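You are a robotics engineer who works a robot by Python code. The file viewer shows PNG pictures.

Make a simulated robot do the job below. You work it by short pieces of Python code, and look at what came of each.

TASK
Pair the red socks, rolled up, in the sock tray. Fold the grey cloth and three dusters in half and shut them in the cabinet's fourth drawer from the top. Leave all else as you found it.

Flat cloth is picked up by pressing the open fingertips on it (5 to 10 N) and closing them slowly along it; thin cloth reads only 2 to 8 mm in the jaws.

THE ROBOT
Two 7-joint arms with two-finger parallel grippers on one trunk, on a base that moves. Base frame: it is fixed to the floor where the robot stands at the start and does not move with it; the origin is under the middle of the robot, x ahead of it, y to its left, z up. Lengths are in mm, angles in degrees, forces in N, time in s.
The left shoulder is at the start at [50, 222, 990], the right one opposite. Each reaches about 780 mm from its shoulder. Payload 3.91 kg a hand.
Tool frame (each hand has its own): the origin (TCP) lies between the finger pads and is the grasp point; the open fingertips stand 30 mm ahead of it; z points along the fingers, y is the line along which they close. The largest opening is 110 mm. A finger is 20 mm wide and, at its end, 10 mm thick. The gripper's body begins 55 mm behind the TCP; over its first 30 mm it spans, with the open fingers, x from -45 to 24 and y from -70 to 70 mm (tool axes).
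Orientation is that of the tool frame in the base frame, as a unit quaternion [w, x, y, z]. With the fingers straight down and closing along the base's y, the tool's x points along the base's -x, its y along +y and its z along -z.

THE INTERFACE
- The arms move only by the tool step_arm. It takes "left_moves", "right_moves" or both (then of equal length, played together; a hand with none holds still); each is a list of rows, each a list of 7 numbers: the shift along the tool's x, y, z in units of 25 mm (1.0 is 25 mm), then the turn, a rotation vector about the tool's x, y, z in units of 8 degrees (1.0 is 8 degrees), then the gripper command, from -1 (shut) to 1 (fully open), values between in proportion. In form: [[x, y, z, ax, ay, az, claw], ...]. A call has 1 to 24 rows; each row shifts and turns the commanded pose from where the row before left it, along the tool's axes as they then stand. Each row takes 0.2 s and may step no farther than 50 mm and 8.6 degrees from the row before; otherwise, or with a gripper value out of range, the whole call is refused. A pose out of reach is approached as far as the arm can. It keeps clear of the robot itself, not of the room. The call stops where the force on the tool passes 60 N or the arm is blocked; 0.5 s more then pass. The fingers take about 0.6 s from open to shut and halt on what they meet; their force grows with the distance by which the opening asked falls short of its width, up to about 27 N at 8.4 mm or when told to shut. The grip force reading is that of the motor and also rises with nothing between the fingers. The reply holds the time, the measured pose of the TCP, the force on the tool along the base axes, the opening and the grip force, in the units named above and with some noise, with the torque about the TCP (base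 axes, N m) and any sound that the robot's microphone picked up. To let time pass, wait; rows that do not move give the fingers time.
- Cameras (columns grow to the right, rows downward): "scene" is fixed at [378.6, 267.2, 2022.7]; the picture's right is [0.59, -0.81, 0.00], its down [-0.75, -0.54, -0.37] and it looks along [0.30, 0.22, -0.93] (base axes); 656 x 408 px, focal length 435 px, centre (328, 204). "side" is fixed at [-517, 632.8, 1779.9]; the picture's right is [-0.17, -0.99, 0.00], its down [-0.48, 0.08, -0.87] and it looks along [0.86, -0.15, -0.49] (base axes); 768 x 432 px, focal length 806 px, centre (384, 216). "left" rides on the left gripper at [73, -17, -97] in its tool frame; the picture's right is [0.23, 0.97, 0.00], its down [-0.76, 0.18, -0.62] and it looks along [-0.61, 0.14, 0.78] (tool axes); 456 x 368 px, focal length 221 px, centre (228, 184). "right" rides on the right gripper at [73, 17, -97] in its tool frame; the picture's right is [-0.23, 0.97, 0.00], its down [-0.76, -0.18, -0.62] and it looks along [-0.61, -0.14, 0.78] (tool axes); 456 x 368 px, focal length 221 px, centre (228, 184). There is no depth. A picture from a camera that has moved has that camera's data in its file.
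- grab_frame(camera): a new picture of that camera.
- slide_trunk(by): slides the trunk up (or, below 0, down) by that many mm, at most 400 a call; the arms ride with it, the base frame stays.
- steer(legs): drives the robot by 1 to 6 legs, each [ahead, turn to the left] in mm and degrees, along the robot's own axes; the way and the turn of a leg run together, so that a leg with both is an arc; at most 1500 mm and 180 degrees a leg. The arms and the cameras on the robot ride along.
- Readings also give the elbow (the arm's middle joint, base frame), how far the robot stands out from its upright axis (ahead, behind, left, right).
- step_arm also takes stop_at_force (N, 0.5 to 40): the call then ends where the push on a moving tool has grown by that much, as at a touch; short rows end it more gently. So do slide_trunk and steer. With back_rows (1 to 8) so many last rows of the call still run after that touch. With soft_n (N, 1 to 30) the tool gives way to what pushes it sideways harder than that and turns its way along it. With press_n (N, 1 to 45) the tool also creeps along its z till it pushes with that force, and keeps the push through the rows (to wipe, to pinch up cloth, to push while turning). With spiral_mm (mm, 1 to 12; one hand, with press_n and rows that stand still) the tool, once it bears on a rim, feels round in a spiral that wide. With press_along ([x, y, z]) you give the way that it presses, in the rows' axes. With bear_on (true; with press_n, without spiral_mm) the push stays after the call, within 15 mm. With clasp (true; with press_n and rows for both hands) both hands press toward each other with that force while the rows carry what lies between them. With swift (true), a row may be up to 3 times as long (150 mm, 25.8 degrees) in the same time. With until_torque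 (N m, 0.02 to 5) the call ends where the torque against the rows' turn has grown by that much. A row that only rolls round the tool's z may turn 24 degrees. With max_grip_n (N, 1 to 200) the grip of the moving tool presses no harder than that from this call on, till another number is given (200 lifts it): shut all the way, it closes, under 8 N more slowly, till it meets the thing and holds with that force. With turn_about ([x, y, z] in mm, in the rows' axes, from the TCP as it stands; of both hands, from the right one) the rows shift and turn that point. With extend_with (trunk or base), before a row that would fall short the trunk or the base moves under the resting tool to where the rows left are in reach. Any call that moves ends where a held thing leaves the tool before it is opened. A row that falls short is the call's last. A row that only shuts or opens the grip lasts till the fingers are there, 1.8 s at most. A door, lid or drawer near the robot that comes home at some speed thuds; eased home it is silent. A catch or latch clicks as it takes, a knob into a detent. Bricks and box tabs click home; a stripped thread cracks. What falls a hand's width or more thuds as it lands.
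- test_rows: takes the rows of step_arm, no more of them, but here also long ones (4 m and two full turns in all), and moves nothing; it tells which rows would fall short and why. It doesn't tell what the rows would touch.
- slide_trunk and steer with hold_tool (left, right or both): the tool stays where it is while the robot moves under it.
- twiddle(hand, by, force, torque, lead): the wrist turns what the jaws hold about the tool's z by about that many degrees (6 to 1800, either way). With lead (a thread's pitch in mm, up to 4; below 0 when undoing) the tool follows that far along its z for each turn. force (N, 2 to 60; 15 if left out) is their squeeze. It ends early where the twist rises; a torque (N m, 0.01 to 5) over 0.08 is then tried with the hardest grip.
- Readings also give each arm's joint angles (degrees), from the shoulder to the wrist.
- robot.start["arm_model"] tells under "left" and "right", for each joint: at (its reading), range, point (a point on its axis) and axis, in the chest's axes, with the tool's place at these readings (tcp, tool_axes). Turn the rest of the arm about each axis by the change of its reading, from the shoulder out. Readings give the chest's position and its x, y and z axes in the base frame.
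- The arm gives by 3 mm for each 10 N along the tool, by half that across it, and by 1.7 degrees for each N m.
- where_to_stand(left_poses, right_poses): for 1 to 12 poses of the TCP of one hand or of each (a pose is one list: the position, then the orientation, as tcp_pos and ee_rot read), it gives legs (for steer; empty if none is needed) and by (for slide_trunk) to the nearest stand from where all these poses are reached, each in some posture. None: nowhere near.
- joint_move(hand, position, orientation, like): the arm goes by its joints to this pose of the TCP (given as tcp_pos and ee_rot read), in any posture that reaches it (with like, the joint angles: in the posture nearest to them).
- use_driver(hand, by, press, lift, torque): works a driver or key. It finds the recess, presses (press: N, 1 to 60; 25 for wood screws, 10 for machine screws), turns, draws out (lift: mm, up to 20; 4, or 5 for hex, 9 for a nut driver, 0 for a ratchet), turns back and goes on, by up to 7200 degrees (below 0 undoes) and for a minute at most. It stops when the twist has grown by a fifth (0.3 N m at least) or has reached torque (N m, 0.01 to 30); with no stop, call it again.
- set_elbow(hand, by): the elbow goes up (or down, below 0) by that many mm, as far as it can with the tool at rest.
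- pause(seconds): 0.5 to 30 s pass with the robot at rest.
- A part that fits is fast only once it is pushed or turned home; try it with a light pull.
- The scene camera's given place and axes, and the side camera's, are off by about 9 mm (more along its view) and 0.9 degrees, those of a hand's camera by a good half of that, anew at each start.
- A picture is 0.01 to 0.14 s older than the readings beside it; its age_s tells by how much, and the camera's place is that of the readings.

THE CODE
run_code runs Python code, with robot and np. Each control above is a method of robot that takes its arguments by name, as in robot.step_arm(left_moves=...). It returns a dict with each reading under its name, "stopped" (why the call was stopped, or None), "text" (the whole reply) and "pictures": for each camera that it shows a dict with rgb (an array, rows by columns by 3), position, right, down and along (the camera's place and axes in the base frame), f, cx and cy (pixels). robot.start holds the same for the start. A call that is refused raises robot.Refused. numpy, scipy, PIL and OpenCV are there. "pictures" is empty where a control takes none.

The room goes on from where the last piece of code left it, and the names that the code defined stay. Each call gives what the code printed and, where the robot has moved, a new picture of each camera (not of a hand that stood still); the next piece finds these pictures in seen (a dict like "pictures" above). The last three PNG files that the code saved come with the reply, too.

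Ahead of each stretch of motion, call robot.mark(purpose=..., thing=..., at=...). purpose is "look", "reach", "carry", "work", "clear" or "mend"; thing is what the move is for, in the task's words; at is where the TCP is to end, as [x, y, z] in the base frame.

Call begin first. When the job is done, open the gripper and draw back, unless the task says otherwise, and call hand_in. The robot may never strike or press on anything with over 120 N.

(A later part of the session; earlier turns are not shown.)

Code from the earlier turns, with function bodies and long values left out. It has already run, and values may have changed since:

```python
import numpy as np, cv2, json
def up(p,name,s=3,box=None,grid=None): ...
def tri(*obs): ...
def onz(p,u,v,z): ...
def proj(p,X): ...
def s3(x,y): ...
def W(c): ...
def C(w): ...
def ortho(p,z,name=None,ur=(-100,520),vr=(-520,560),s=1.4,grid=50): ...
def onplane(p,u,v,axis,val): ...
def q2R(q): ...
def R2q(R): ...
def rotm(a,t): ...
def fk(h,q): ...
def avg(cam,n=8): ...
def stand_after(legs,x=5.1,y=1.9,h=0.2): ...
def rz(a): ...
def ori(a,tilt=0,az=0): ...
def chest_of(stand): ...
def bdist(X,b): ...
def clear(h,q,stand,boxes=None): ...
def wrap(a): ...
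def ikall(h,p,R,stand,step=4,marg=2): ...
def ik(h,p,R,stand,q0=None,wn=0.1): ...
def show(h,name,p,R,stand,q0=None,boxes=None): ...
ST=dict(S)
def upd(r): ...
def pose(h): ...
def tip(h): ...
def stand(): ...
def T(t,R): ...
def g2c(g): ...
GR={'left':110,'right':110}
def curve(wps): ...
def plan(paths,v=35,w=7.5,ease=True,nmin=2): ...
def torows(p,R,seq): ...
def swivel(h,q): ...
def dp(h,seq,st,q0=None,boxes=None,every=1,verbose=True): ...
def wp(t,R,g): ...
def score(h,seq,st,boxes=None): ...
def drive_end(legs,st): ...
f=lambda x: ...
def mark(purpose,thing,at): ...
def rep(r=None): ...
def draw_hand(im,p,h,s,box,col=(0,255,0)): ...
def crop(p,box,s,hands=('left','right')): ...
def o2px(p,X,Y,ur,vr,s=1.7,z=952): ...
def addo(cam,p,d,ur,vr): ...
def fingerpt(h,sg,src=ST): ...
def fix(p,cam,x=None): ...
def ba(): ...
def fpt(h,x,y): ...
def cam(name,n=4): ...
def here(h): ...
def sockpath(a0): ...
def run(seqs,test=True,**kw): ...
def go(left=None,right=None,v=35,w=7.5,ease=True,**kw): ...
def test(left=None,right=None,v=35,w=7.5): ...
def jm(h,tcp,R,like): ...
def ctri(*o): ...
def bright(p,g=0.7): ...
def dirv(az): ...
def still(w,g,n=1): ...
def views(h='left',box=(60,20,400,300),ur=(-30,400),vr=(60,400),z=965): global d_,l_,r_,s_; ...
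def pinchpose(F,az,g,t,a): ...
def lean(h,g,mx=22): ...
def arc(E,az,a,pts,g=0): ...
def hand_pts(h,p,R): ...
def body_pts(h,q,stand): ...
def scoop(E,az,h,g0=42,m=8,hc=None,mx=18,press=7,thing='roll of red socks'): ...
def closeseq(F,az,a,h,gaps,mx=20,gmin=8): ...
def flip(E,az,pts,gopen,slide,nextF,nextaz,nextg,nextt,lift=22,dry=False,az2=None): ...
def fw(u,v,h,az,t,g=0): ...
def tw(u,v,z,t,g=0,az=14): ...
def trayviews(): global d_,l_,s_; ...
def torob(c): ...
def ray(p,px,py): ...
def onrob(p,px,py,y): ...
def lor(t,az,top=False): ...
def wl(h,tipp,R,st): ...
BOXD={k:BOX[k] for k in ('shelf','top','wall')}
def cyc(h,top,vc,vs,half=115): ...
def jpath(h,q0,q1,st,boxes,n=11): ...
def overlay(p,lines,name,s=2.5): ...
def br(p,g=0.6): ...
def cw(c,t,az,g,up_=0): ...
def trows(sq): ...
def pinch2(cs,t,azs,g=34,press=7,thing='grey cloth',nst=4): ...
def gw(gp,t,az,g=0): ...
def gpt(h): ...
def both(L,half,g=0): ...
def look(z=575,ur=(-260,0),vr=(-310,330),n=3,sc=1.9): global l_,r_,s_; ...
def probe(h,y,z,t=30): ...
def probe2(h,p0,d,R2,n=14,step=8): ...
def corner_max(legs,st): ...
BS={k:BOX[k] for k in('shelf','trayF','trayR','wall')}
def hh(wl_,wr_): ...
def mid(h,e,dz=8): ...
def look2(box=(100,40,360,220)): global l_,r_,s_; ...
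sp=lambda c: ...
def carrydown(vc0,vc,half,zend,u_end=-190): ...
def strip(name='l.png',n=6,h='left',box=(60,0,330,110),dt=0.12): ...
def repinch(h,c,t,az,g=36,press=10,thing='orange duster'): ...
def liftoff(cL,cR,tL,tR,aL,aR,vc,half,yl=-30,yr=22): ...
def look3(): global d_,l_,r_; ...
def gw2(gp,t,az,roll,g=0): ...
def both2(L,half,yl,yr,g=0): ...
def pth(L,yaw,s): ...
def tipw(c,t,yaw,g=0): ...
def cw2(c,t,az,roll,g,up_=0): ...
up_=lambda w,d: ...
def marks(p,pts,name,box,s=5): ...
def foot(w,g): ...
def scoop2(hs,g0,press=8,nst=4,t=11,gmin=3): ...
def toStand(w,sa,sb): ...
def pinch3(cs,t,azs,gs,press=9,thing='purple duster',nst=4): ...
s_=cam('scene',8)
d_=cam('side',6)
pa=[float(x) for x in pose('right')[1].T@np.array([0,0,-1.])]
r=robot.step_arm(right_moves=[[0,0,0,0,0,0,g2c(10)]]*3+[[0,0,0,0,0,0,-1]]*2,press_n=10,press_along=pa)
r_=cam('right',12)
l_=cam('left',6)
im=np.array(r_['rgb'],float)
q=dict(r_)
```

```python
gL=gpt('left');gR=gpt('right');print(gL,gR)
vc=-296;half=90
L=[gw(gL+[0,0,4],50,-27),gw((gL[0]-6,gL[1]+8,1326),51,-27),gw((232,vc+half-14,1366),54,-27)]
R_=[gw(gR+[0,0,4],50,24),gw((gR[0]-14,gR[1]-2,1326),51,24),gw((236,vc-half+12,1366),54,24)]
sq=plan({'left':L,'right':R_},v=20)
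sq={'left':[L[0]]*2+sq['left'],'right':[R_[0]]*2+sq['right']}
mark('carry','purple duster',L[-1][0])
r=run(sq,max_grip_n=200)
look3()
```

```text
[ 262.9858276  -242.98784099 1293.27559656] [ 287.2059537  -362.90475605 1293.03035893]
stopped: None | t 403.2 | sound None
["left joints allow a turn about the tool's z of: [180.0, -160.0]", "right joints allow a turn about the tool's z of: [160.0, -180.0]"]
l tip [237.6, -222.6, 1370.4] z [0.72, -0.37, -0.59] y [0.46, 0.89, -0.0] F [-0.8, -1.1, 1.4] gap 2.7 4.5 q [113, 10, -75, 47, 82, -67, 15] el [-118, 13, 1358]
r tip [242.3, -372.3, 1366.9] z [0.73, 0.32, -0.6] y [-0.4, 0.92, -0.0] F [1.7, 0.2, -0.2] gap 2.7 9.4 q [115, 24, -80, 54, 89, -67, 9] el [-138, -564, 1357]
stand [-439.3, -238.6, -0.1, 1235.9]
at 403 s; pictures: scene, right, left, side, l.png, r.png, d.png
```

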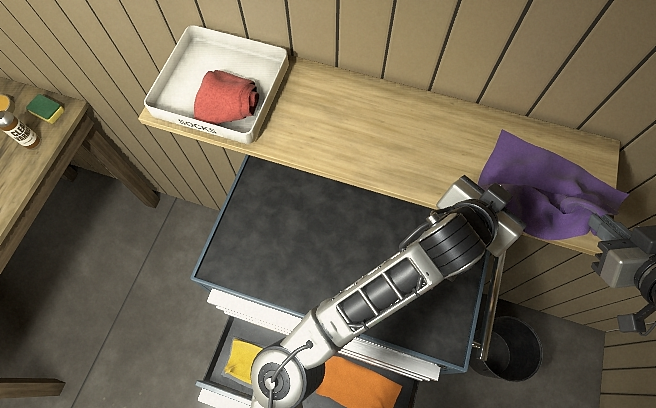

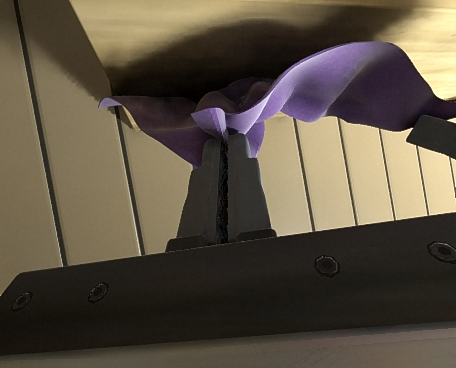

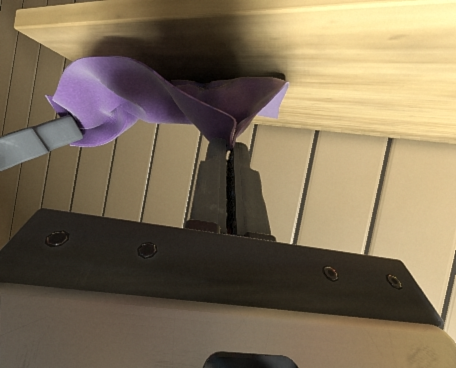

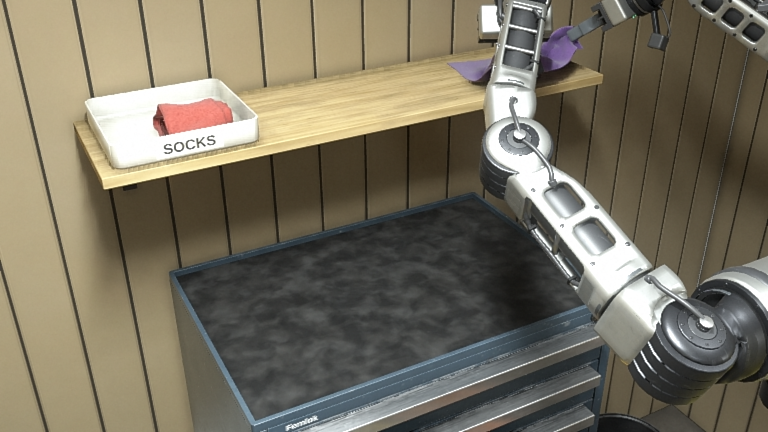

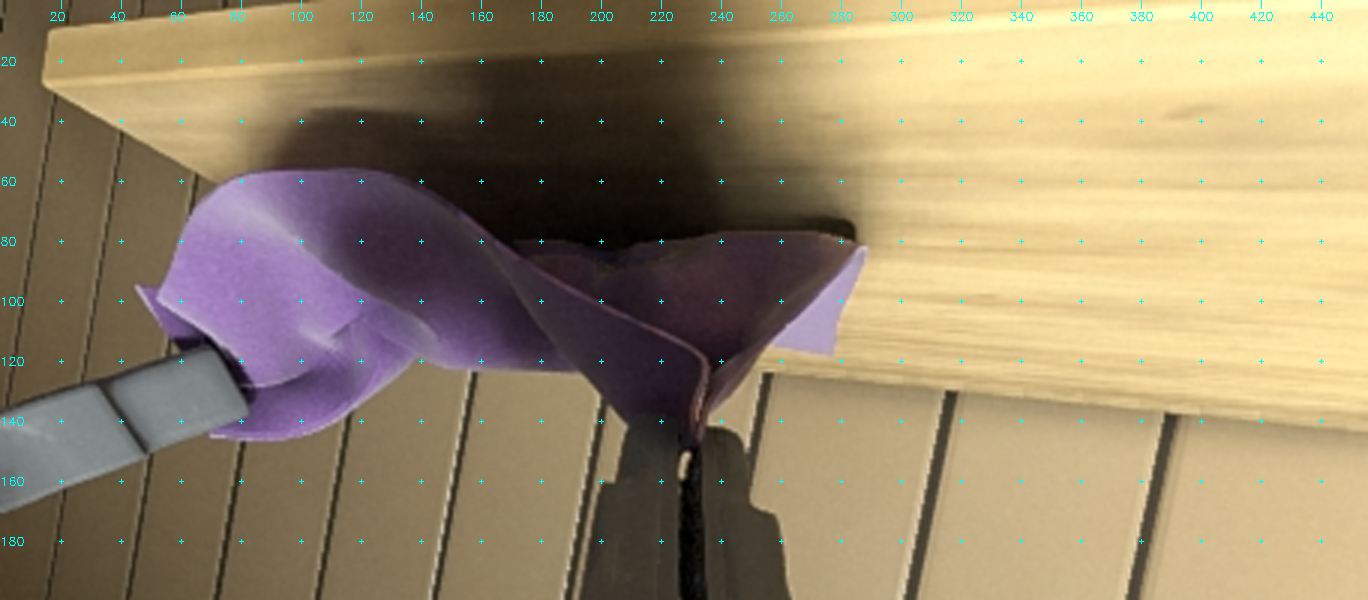

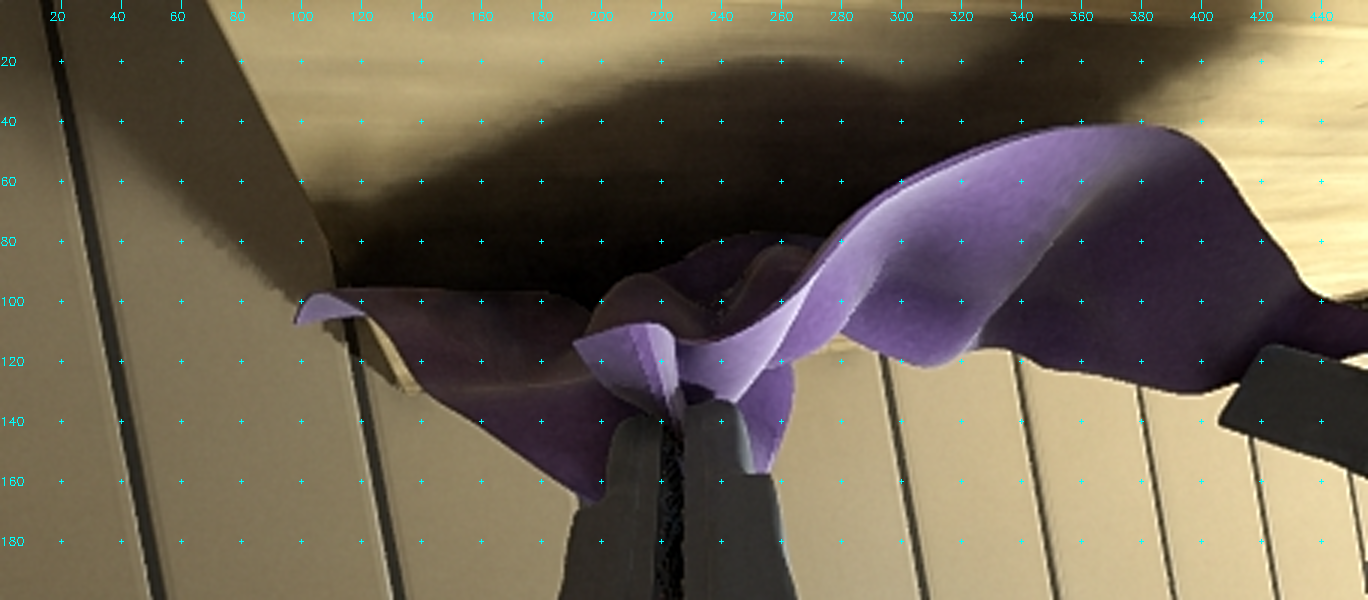

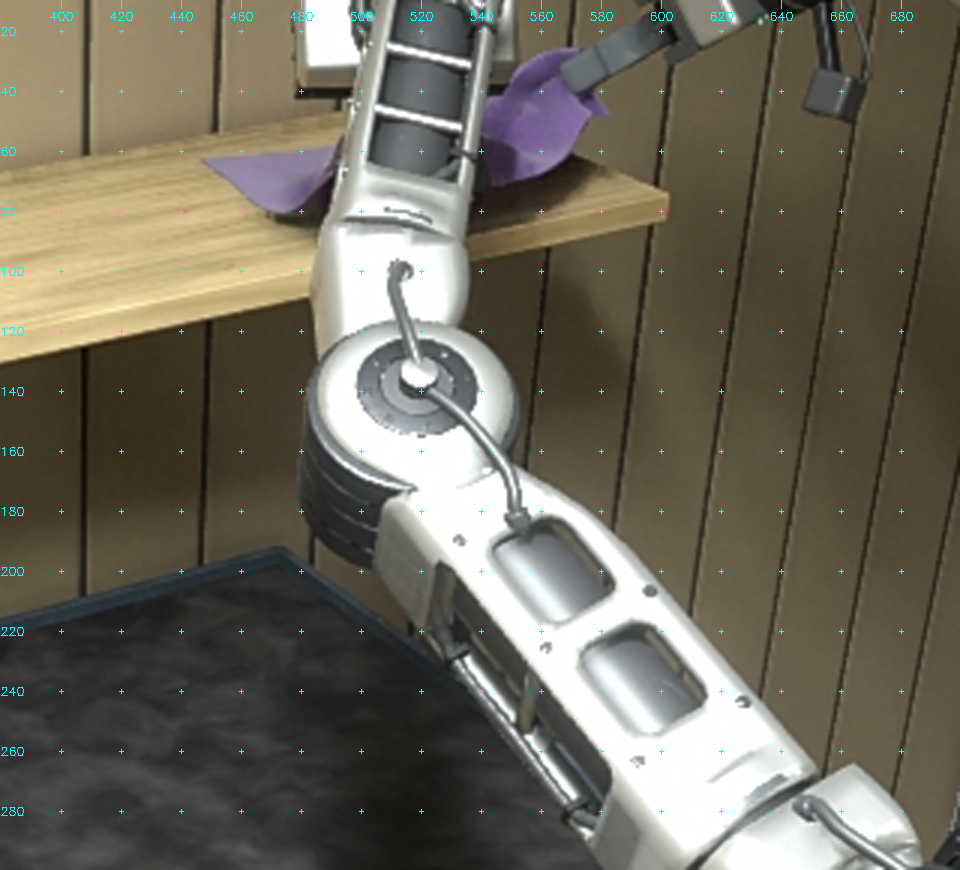

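```python
half=92
L=[gw((195,vc+half-6,1410),56,-26),gw((130,vc+half-2,1440),58,-25),gw((50,vc+half,1420),57,-24)]
R_=[gw((197,vc-half+6,1410),56,22),gw((130,vc-half+2,1440),58,20),gw((50,vc-half,1420),57,18)]
sq=plan({'left':[here('left')]+L,'right':[here('right')]+R_},v=24)
for h in sq: dp(h,sq[h],stand(),np.array(ST[h+'_joint angles']),BS,every=4)
mark('carry','purple duster',L[-1][0])
r=run(sq)
look3()
```

```text
0 [210, -209, 1398] [115, 11, -76, 49, 83, -67, 16] sw 83 {}
4 [146, -199, 1452] [121, 18, -75, 64, 83, -72, 27] sw 86 {}
8 [61, -196, 1456] [125, 26, -73, 86, 83, -79, 42] sw 89 {}
10 [31, -196, 1443] [125, 29, -72, 94, 83, -81, 48] sw 91 {}
max joint step 6.0 min clear {'shelf': (127, 0), 'trayF': (350, 0), 'trayR': (349, 0), 'wall': (245, 0)}
0 [213, -384, 1396] [117, 25, -81, 55, 90, -67, 11] sw 83 {}
4 [146, -392, 1453] [124, 33, -81, 70, 89, -71, 22] sw 84 {}
8 [60, -394, 1456] [130, 42, -79, 91, 88, -78, 37] sw 84 {}
10 [30, -394, 1443] [130, 45, -78, 99, 89, -81, 42] sw 84 {}
max joint step 5.0 min clear {'shelf': (130, 0), 'trayF': (567, 0), 'trayR': (566, 0), 'wall': (245, 0)}
stopped: None | t 406.1 | sound None
["left joints allow a turn about the tool's z of: [220.0, -120.0]", "right joints allow a turn about the tool's z of: [130.0, -210.0]"]
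l tip [53.8, -206.4, 1426.6] z [0.77, -0.34, -0.54] y [0.4, 0.92, -0.0] F [0.3, -0.4, 4.3] gap 2.7 5.3 q [126, 29, -72, 94, 83, -81, 48] el [-173, 110, 1398]
r tip [54.2, -387.9, 1425.9] z [0.8, 0.27, -0.54] y [-0.32, 0.95, 0.0] F [1.6, 0.3, 0.0] gap 2.7 8.8 q [130, 46, -78, 99, 89, -80, 41] el [-224, -661, 1382]
stand [-439.4, -238.5, -0.1, 1235.6]
at 407 s; pictures: scene, right, left, side, l.png, r.png, d.png
```

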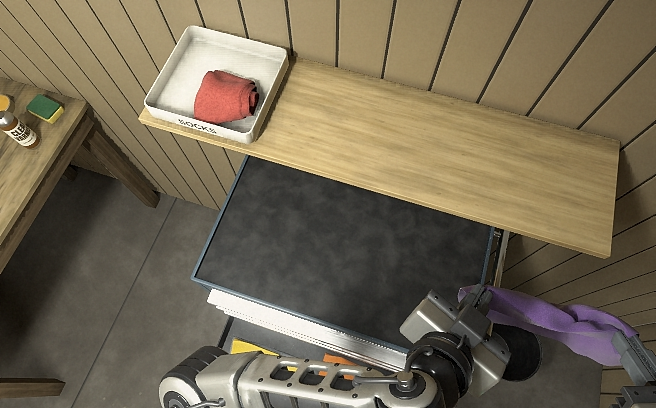

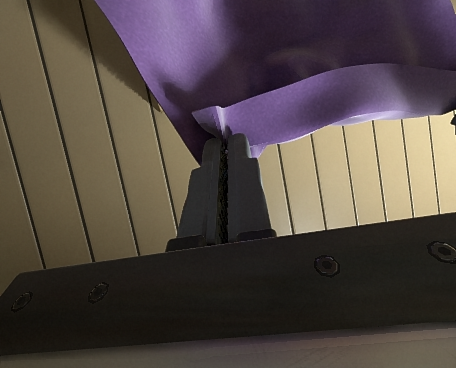

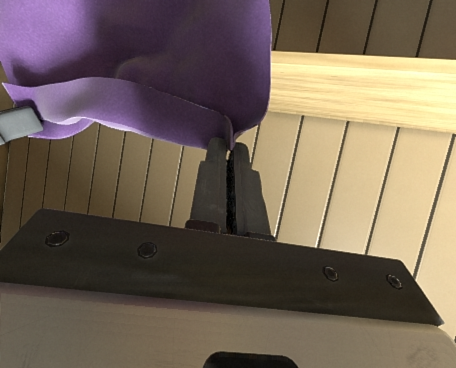

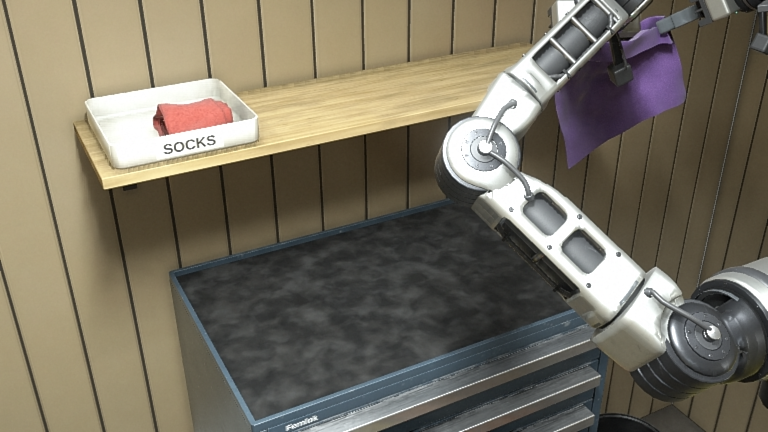

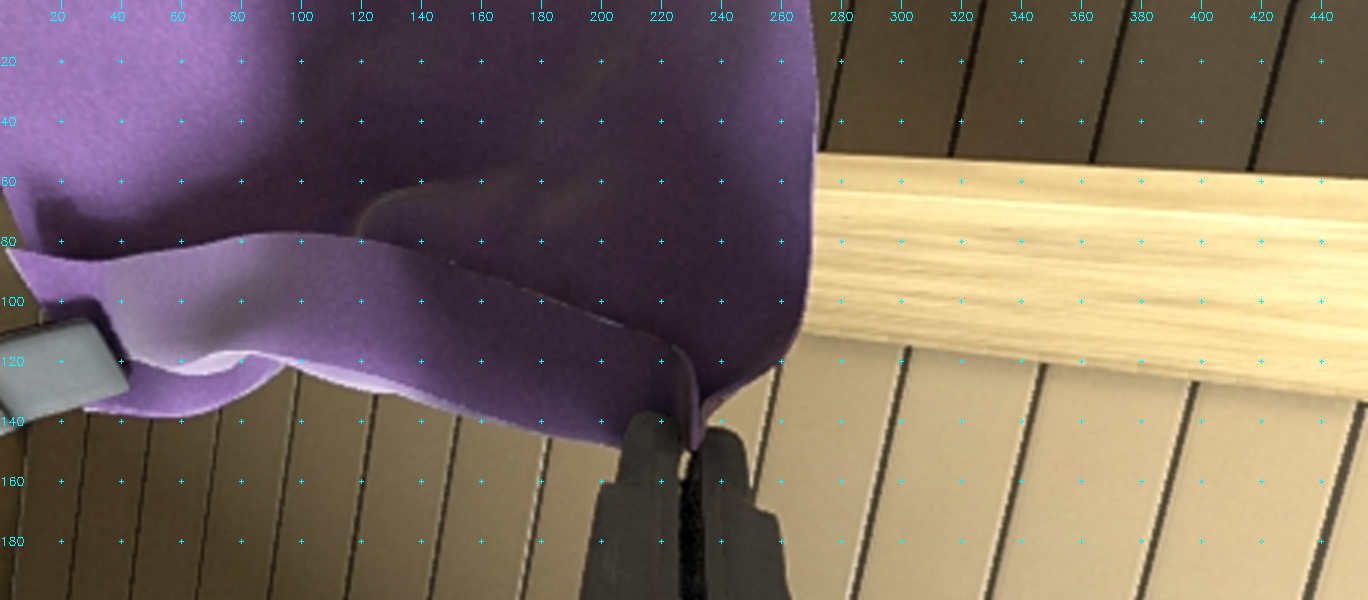

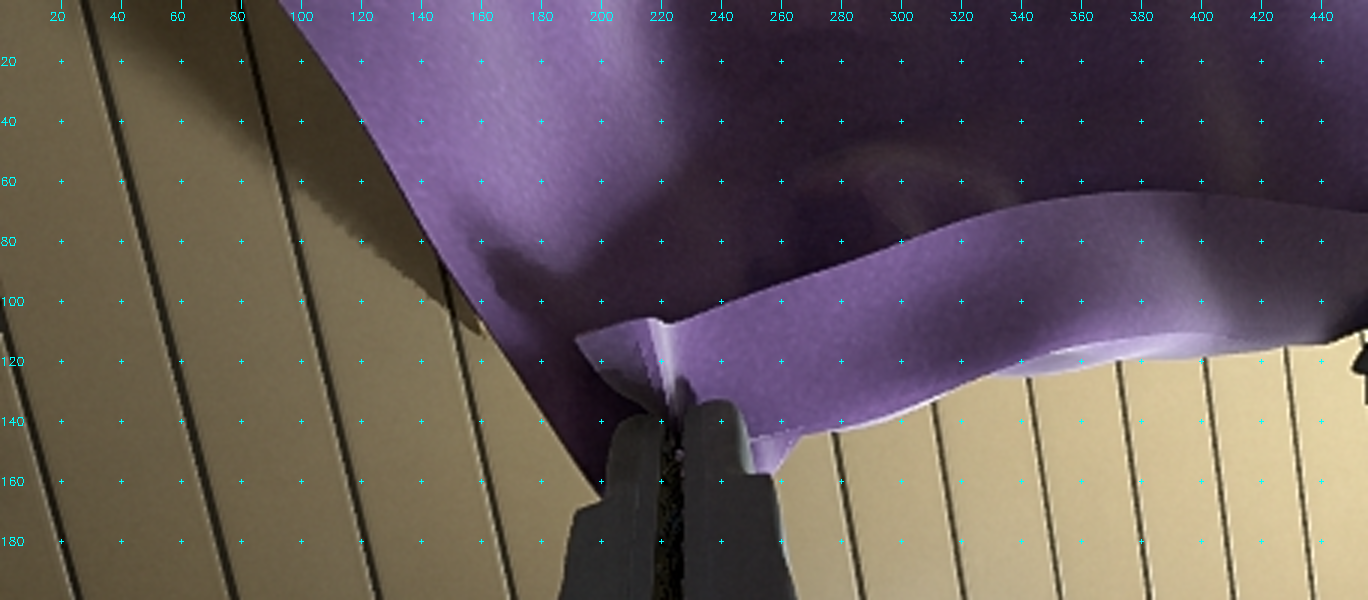

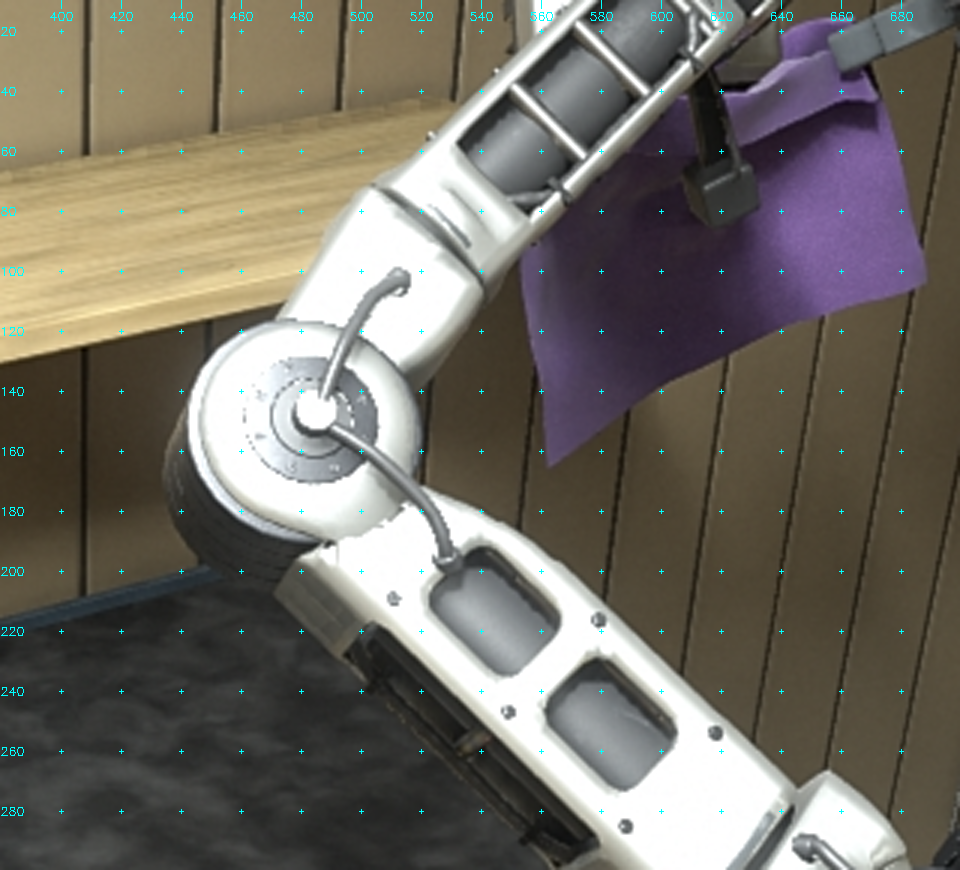

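```python
d_=cam('side',10);s_=cam('scene',10);l_=cam('left',8);r_=cam('right',8)
for u in (30,60,90,120): print(u,'LB',onplane(d_,562.5,164.5,0,u),'RB',onplane(d_,688,104,0,u))
up(br(d_,.7),'d.png',6,box=(540,0,720,180),grid=10)
up(br(s_,.7),'s.png',6,box=(440,260,656,400),grid=10)
up(br(r_,.7),'r.png',7,box=(160,90,320,200),grid=10)
print(gpt('left'),gpt('right'),proj(d_,W(gpt('right'))),proj(s_,W(gpt('right'))))
```

```text
30 LB [  30.  -195.4 1241.6] RB [  30.  -450.6 1293.9]
60 LB [  60.  -221.9 1223. ] RB [  60.  -485.8 1277.2]
90 LB [  90.  -248.4 1204.5] RB [  90.  -521.1 1260.5]
120 LB [ 120. -275. 1186.] RB [ 120.  -556.3 1243.8]
[  49.82696966 -204.69943698 1419.91868776] [  50.09055799 -389.2413087  1419.17075045] [663.68652383  31.53910673] [620.8709352  340.24842566]
at 409 s; pictures: d.png, s.png, r.png
```

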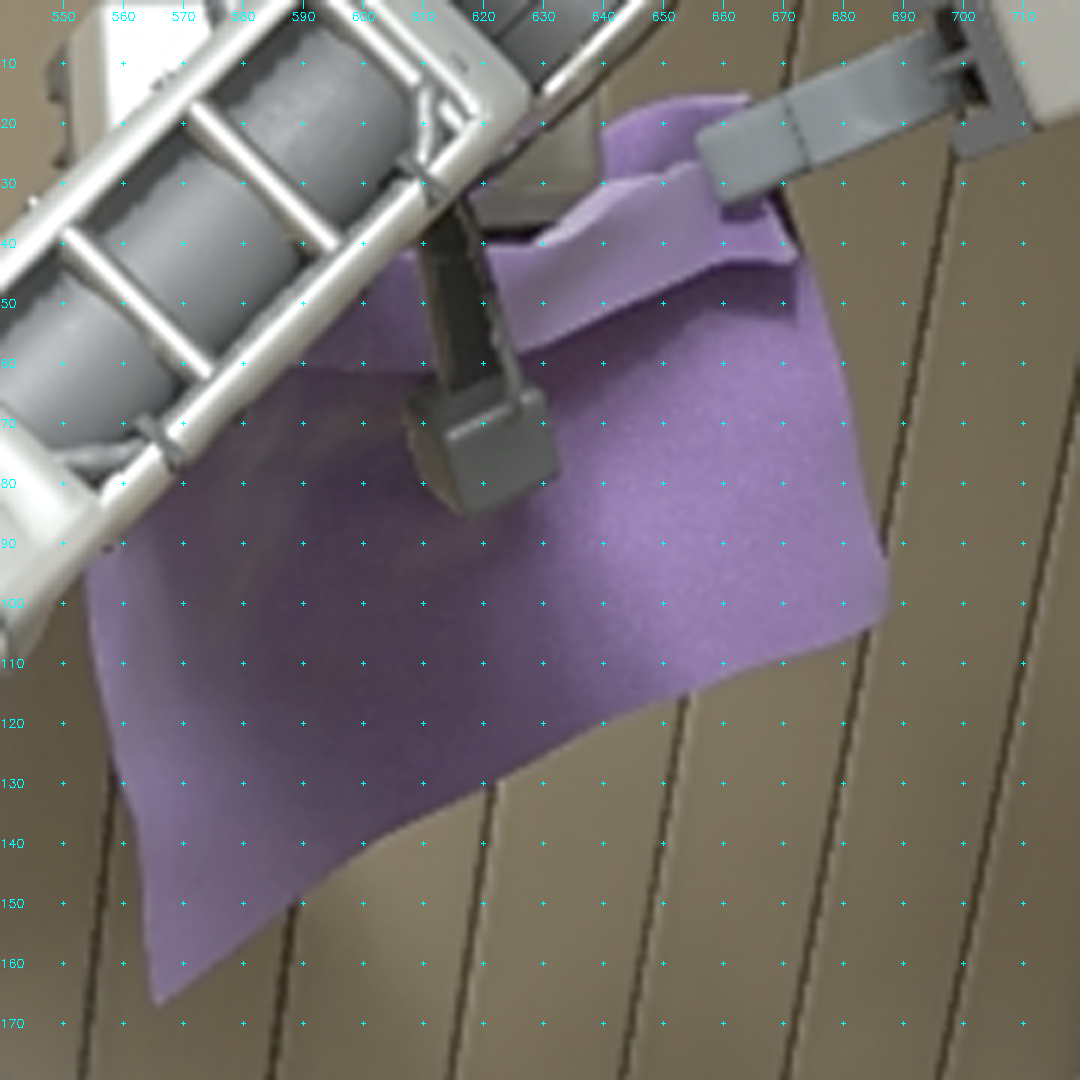

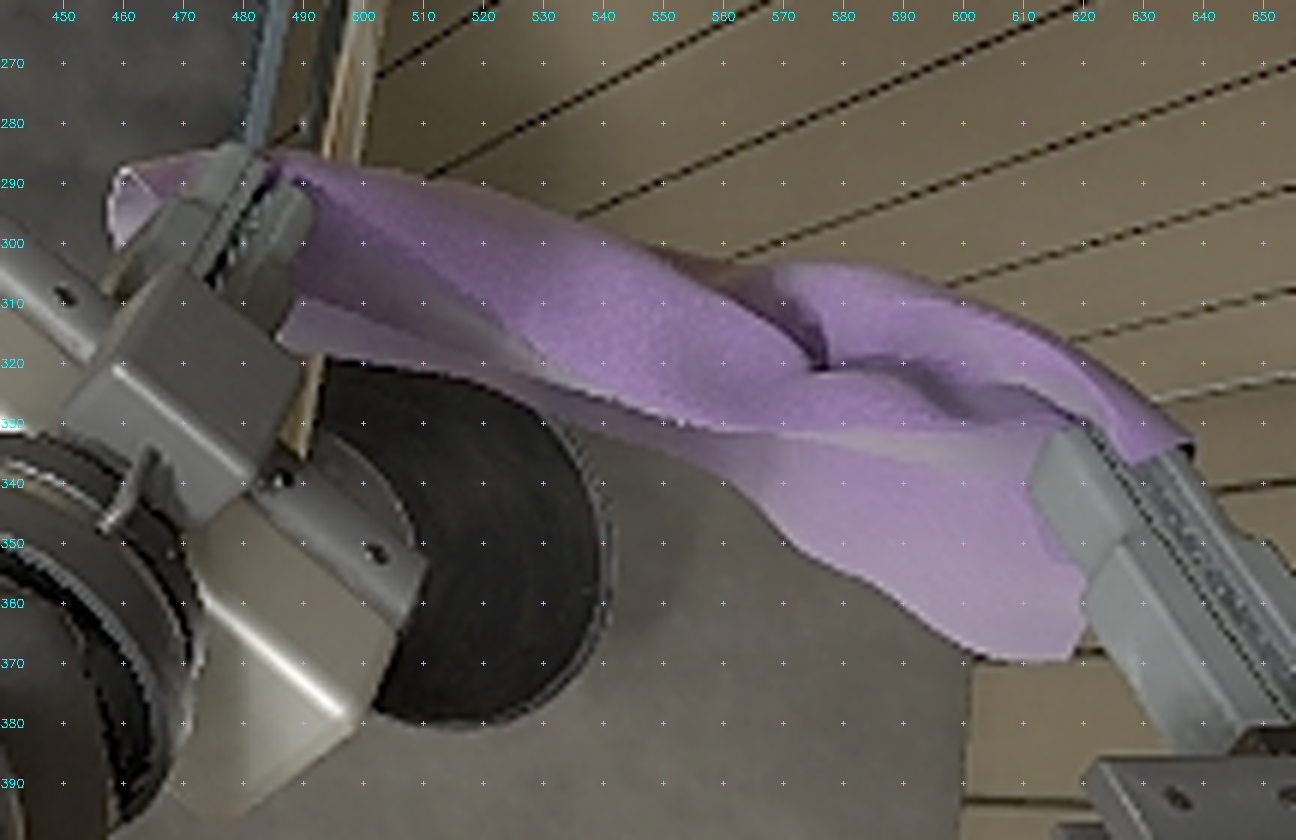

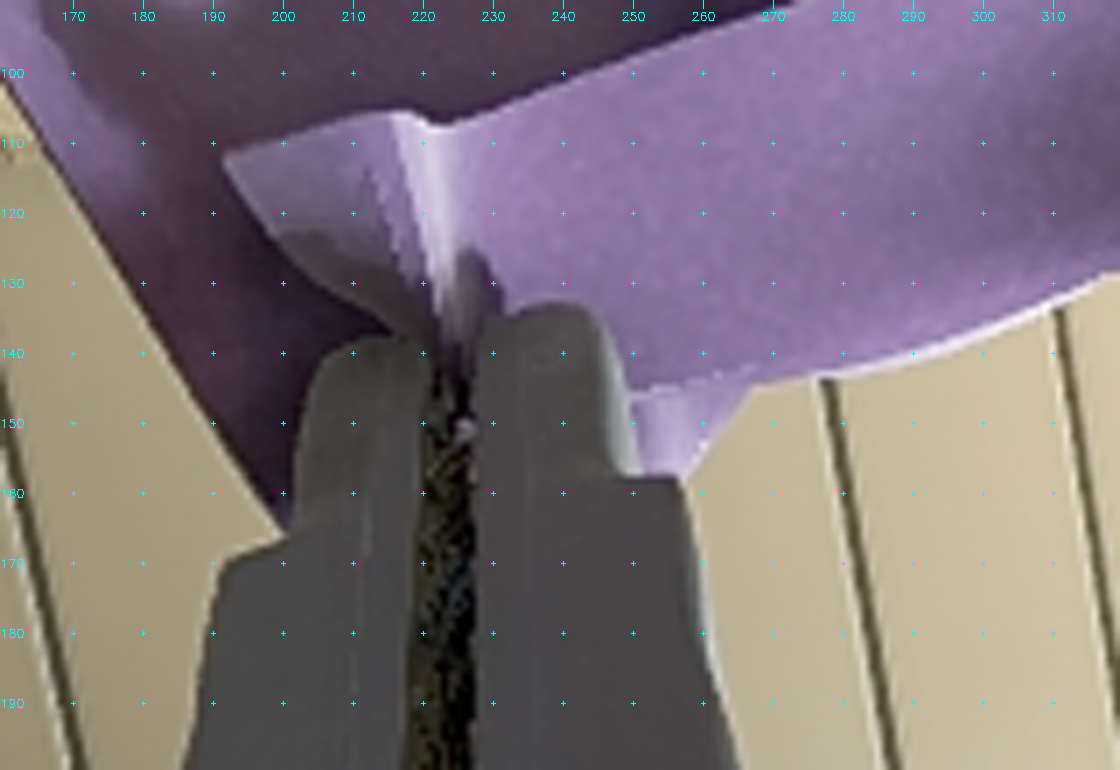

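```python
legs=[[-90,8]];print(corner_max(legs,stand()))
mark('carry','purple duster',(-190,-30,860))
r=robot.steer(legs=legs);rep(r);print(gpt('left'),gpt('right'))
half=99
def pair(u,vc,z,t,yl,yr,th=0,half=half):
    a=np.radians(th);d=np.array([-np.sin(a),np.cos(a),0])*half;c=np.array([u,vc,z],float)
    return gw(c+d,t,yl),gw(c-d,t,yr)
PP=[pair(-70,-210,1320,46,-14,22,7,95),pair(-118,-185,1150,32,-11,17,5,97),pair(-160,-155,980,22,-8,12,2),pair(-184,-130,850,16,-6,10,0)]
L=[p[0] for p in PP];R_=[p[1] for p in PP]
sqD=plan({'left':[here('left')]+L,'right':[here('right')]+R_},v=32,w=6)
trows(sqD)
for h in sqD: dp(h,sqD[h],stand(),np.array(ST[h+'_joint angles']),BOXD,every=3)
print([hh(a,b) for a,b in zip(sqD['left'],sqD['right'])])
```

```text
(array([-529.1, -244.6,    7.9]), -293)
stopped: None | t 411.0 | sound None
l tip [-44.6, -143.3, 1426.0] z [0.81, -0.23, -0.54] y [0.27, 0.96, 0.0] F [0.3, -1.0, 2.9] gap 2.7 5.5 q [126, 29, -72, 94, 83, -81, 48] el [-313, 137, 1397]
r tip [-18.3, -323.1, 1425.5] z [0.75, 0.37, -0.54] y [-0.44, 0.9, 0.0] F [2.9, 1.8, 0.0] gap 2.7 9.7 q [130, 46, -78, 99, 89, -80, 41] el [-256, -633, 1382]
stand [-528.4, -244.6, 8.0, 1235.6]
[ -48.71942084 -142.13401477 1419.23525617] [ -22.2154056  -325.00846293 1418.74626099]
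20 rows: every row is in reach
0 [-74, -131, 1425] [124, 30, -73, 97, 84, -82, 49] sw 91 {}
3 [-99, -110, 1339] [119, 37, -75, 109, 86, -85, 55] sw 91 {}
6 [-120, -97, 1251] [110, 41, -77, 120, 84, -86, 61] sw 90 {}
9 [-139, -84, 1162] [99, 45, -80, 128, 78, -86, 65] sw 88 {}
12 [-157, -67, 1073] [87, 48, -84, 132, 67, -84, 67] sw 87 {}
15 [-171, -51, 984] [73, 51, -88, 130, 55, -80, 66] sw 85 {}
18 [-183, -34, 895] [59, 51, -90, 123, 46, -73, 63] sw 85 {}
19 [-185, -31, 881] [58, 51, -90, 121, 45, -72, 63] sw 85 {}
max joint step 5.0 min clear {'shelf': (329, 5), 'top': (145, 17), 'wall': (544, 0), 'handles': (117, 19), 'blue': (456, 19), 'dfront': (274, 19), 'dL': (392, 19), 'dR': (344, 19), 'dfloor': (355, 19)}
0 [-47, -329, 1425] [128, 45, -77, 102, 88, -83, 44] sw 85 {}
3 [-76, -309, 1339] [123, 44, -79, 113, 88, -87, 58] sw 91 {}
6 [-100, -295, 1251] [111, 42, -77, 123, 83, -92, 70] sw 90 {}
9 [-123, -281, 1162] [98, 38, -78, 129, 75, -95, 80] sw 88 {}
12 [-146, -266, 1073] [84, 33, -82, 130, 64, -97, 88] sw 83 {}
15 [-166, -250, 984] [70, 29, -87, 126, 51, -96, 91] sw 77 {}
18 [-182, -232, 895] [57, 24, -90, 117, 40, -91, 89] sw 70 {}
19 [-185, -229, 881] [55, 23, -90, 115, 39, -90, 89] sw 69 {}
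max joint step 6.0 min clear {'shelf': (301, 5), 'top': (138, 17), 'wall': (504, 0), 'handles': (113, 19), 'blue': (202, 19), 'dfront': (274, 19), 'dL': (556, 19), 'dR': (287, 19), 'dfloor': (355, 19)}
[83, 78, 75, 72, 69, 66, 63, 61, 59, 58, 56, 56, 55, 55, 54, 54, 53, 53, 52, 52]
at 411 s; pictures: scene, right, left, side
```

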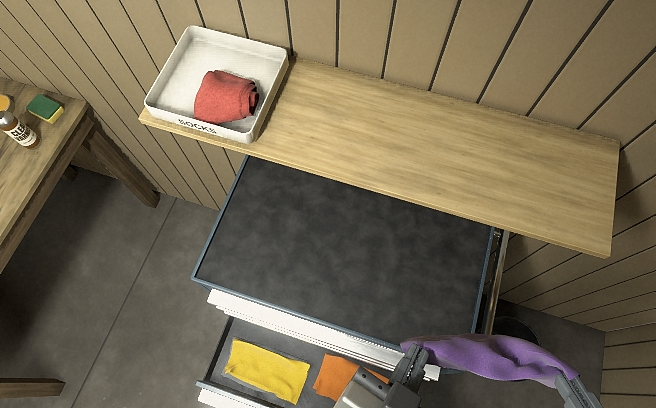

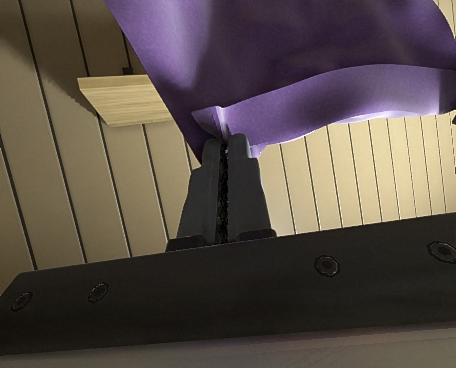

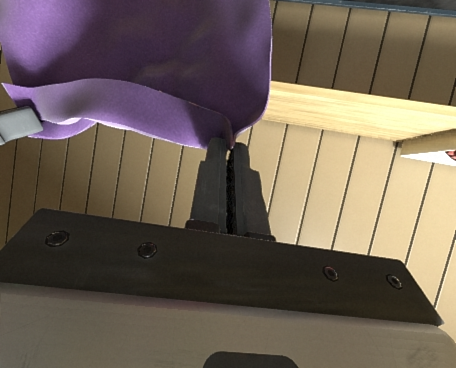

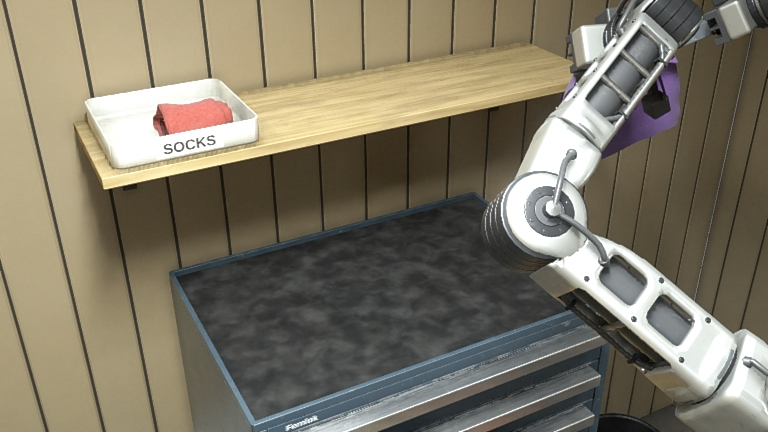

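```python
mark('carry','purple duster',L[-1][0])
r=run(sqD)
s_=cam('scene',4);l_=cam('left',6);r_=cam('right',6)
up(br(l_,.7),'l.png',3,box=(0,0,456,220),grid=20);up(br(r_,.7),'r.png',3,box=(0,0,456,220),grid=20);print(gpt('left'),gpt('right'))
```

```text
stopped: None | t 416.8 | sound None
["left joints allow a turn about the tool's z of: [260.0, -170.0]", "right joints allow a turn about the tool's z of: [130.0, -300.0]"]
l tip [-179.0, -33.4, 851.8] z [0.27, -0.04, -0.96] y [0.11, 0.99, -0.01] F [0.6, -5.6, 2.9] gap 2.7 5.7 q [74, 49, -109, 121, 47, -63, 71] el [-343, 221, 1172]
r tip [-178.0, -225.0, 852.6] z [0.27, 0.06, -0.96] y [-0.18, 0.98, 0.01] F [2.0, 5.8, 1.3] gap 3.1 10.0 q [80, 17, -117, 115, 51, -71, 107] el [-157, -489, 1180]
stand [-529.1, -244.6, 8.0, 1236.1]
[-186.61210587  -32.62758313  849.6573708 ] [-185.60740567 -226.36230119  850.359127  ]
at 417 s; pictures: scene, right, left, side, l.png, r.png
```

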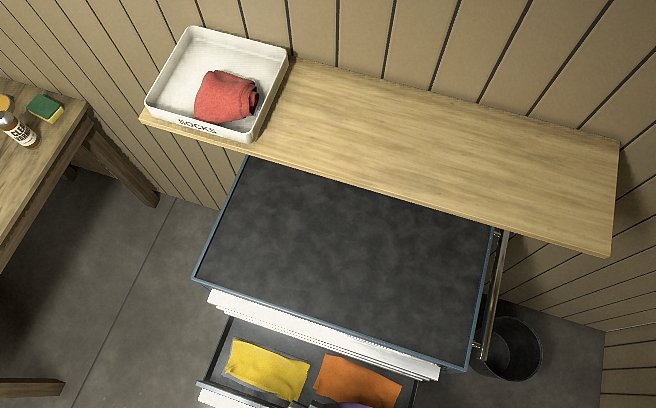

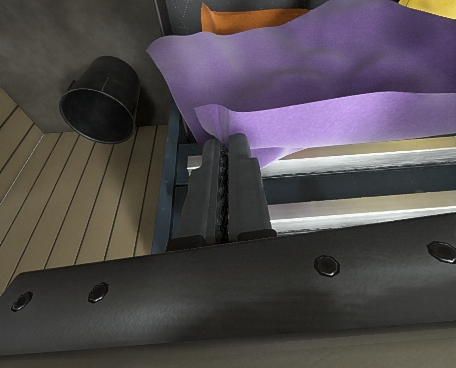

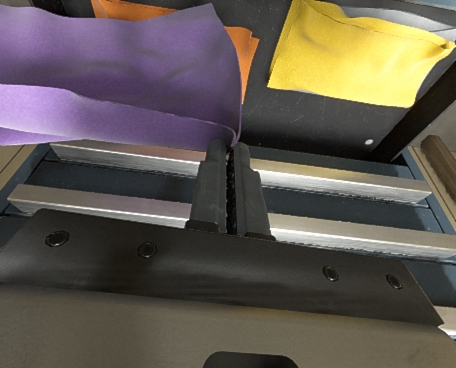

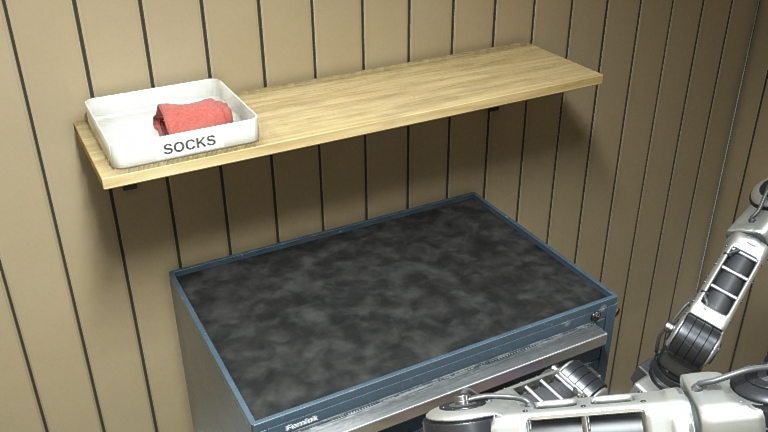

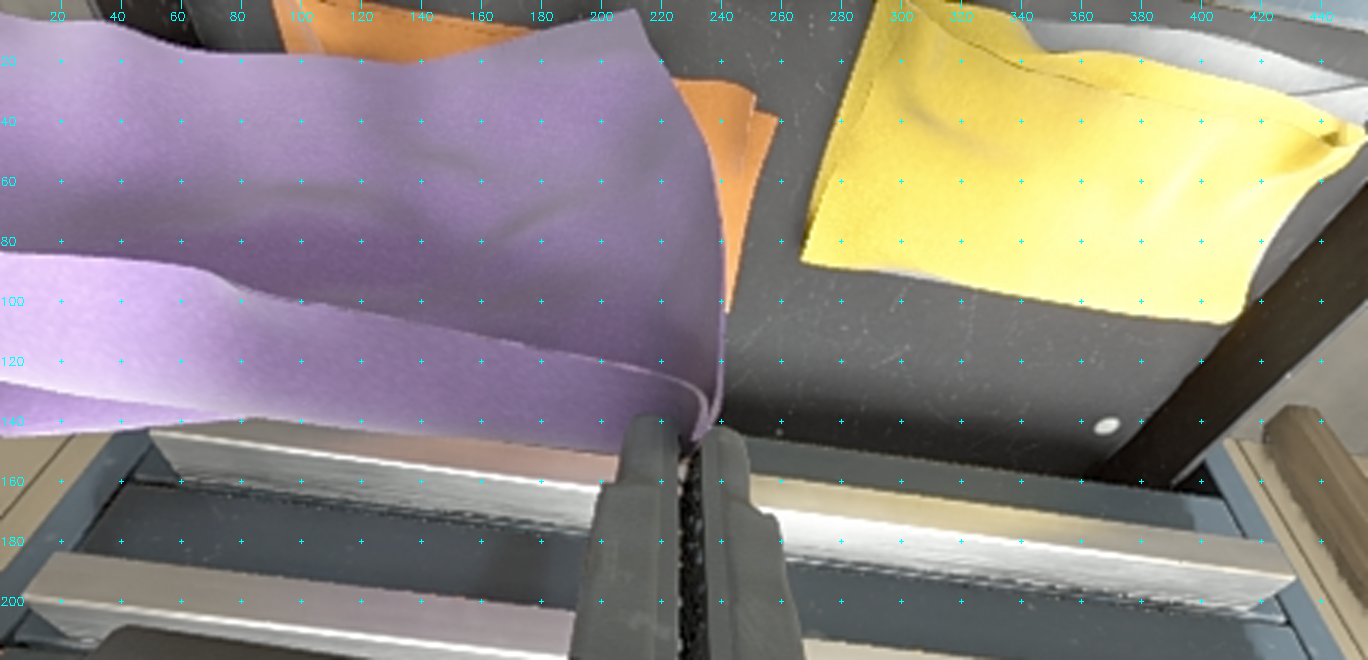

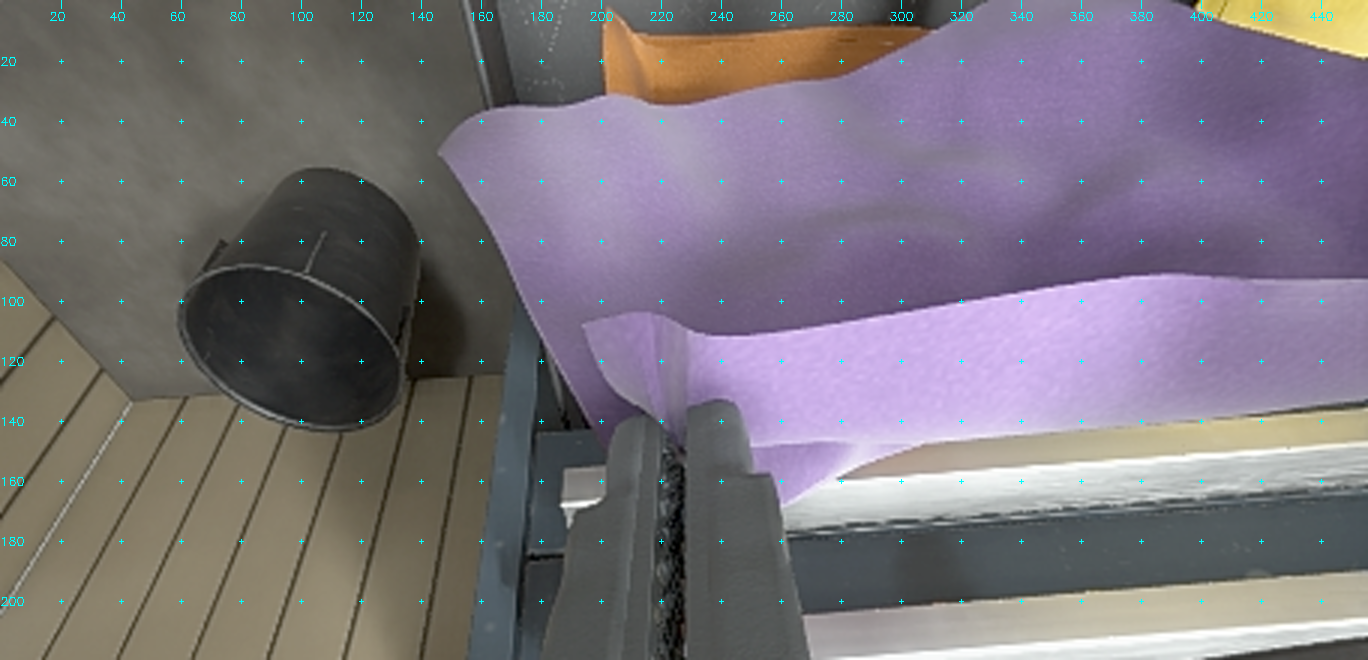

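```python
for u in (-150,-165,-180,-195):
    print(u,'LB',onplane(l_,212,2.5,0,u),'RB',onplane(r_,146,50,0,u),'mid l',onplane(l_,120,19,0,u),'mid r',onplane(r_,280,25,0,u))
d_=cam('side',8);s_=cam('scene',8);l_=cam('left',12);r_=cam('right',12)
up(br(r_,.8),'r.png',7,box=(170,90,330,200),grid=10)
up(br(l_,.8),'l.png',6,box=(0,60,200,190),grid=10)
print(proj(l_,W(gpt('right'))),proj(d_,W(gpt('right'))),proj(s_,W(gpt('right'))))
```

```text
-150 LB [-150.   -84.9  462.9] RB [-150.  -315.6  636.6] mid l [-150.  -201.4  592.3] mid r [-150.  -134.3  588.6]
-165 LB [-165.   -79.8  517.2] RB [-165.  -305.1  673.9] mid l [-165.  -183.4  632.3] mid r [-165.  -145.6  631.7]
-180 LB [-180.   -74.6  571.6] RB [-180.  -294.5  711.3] mid l [-180.  -165.3  672.3] mid r [-180.  -157.   674.9]
-195 LB [-195.   -69.5  625.9] RB [-195.  -283.9  748.7] mid l [-195.  -147.2  712.3] mid r [-195.  -168.3  718.1]
[-93.10485584 102.69227597] [639.41078293 432.12893283] [393.86820281 439.32756913]
at 417 s; pictures: r.png, l.png
```

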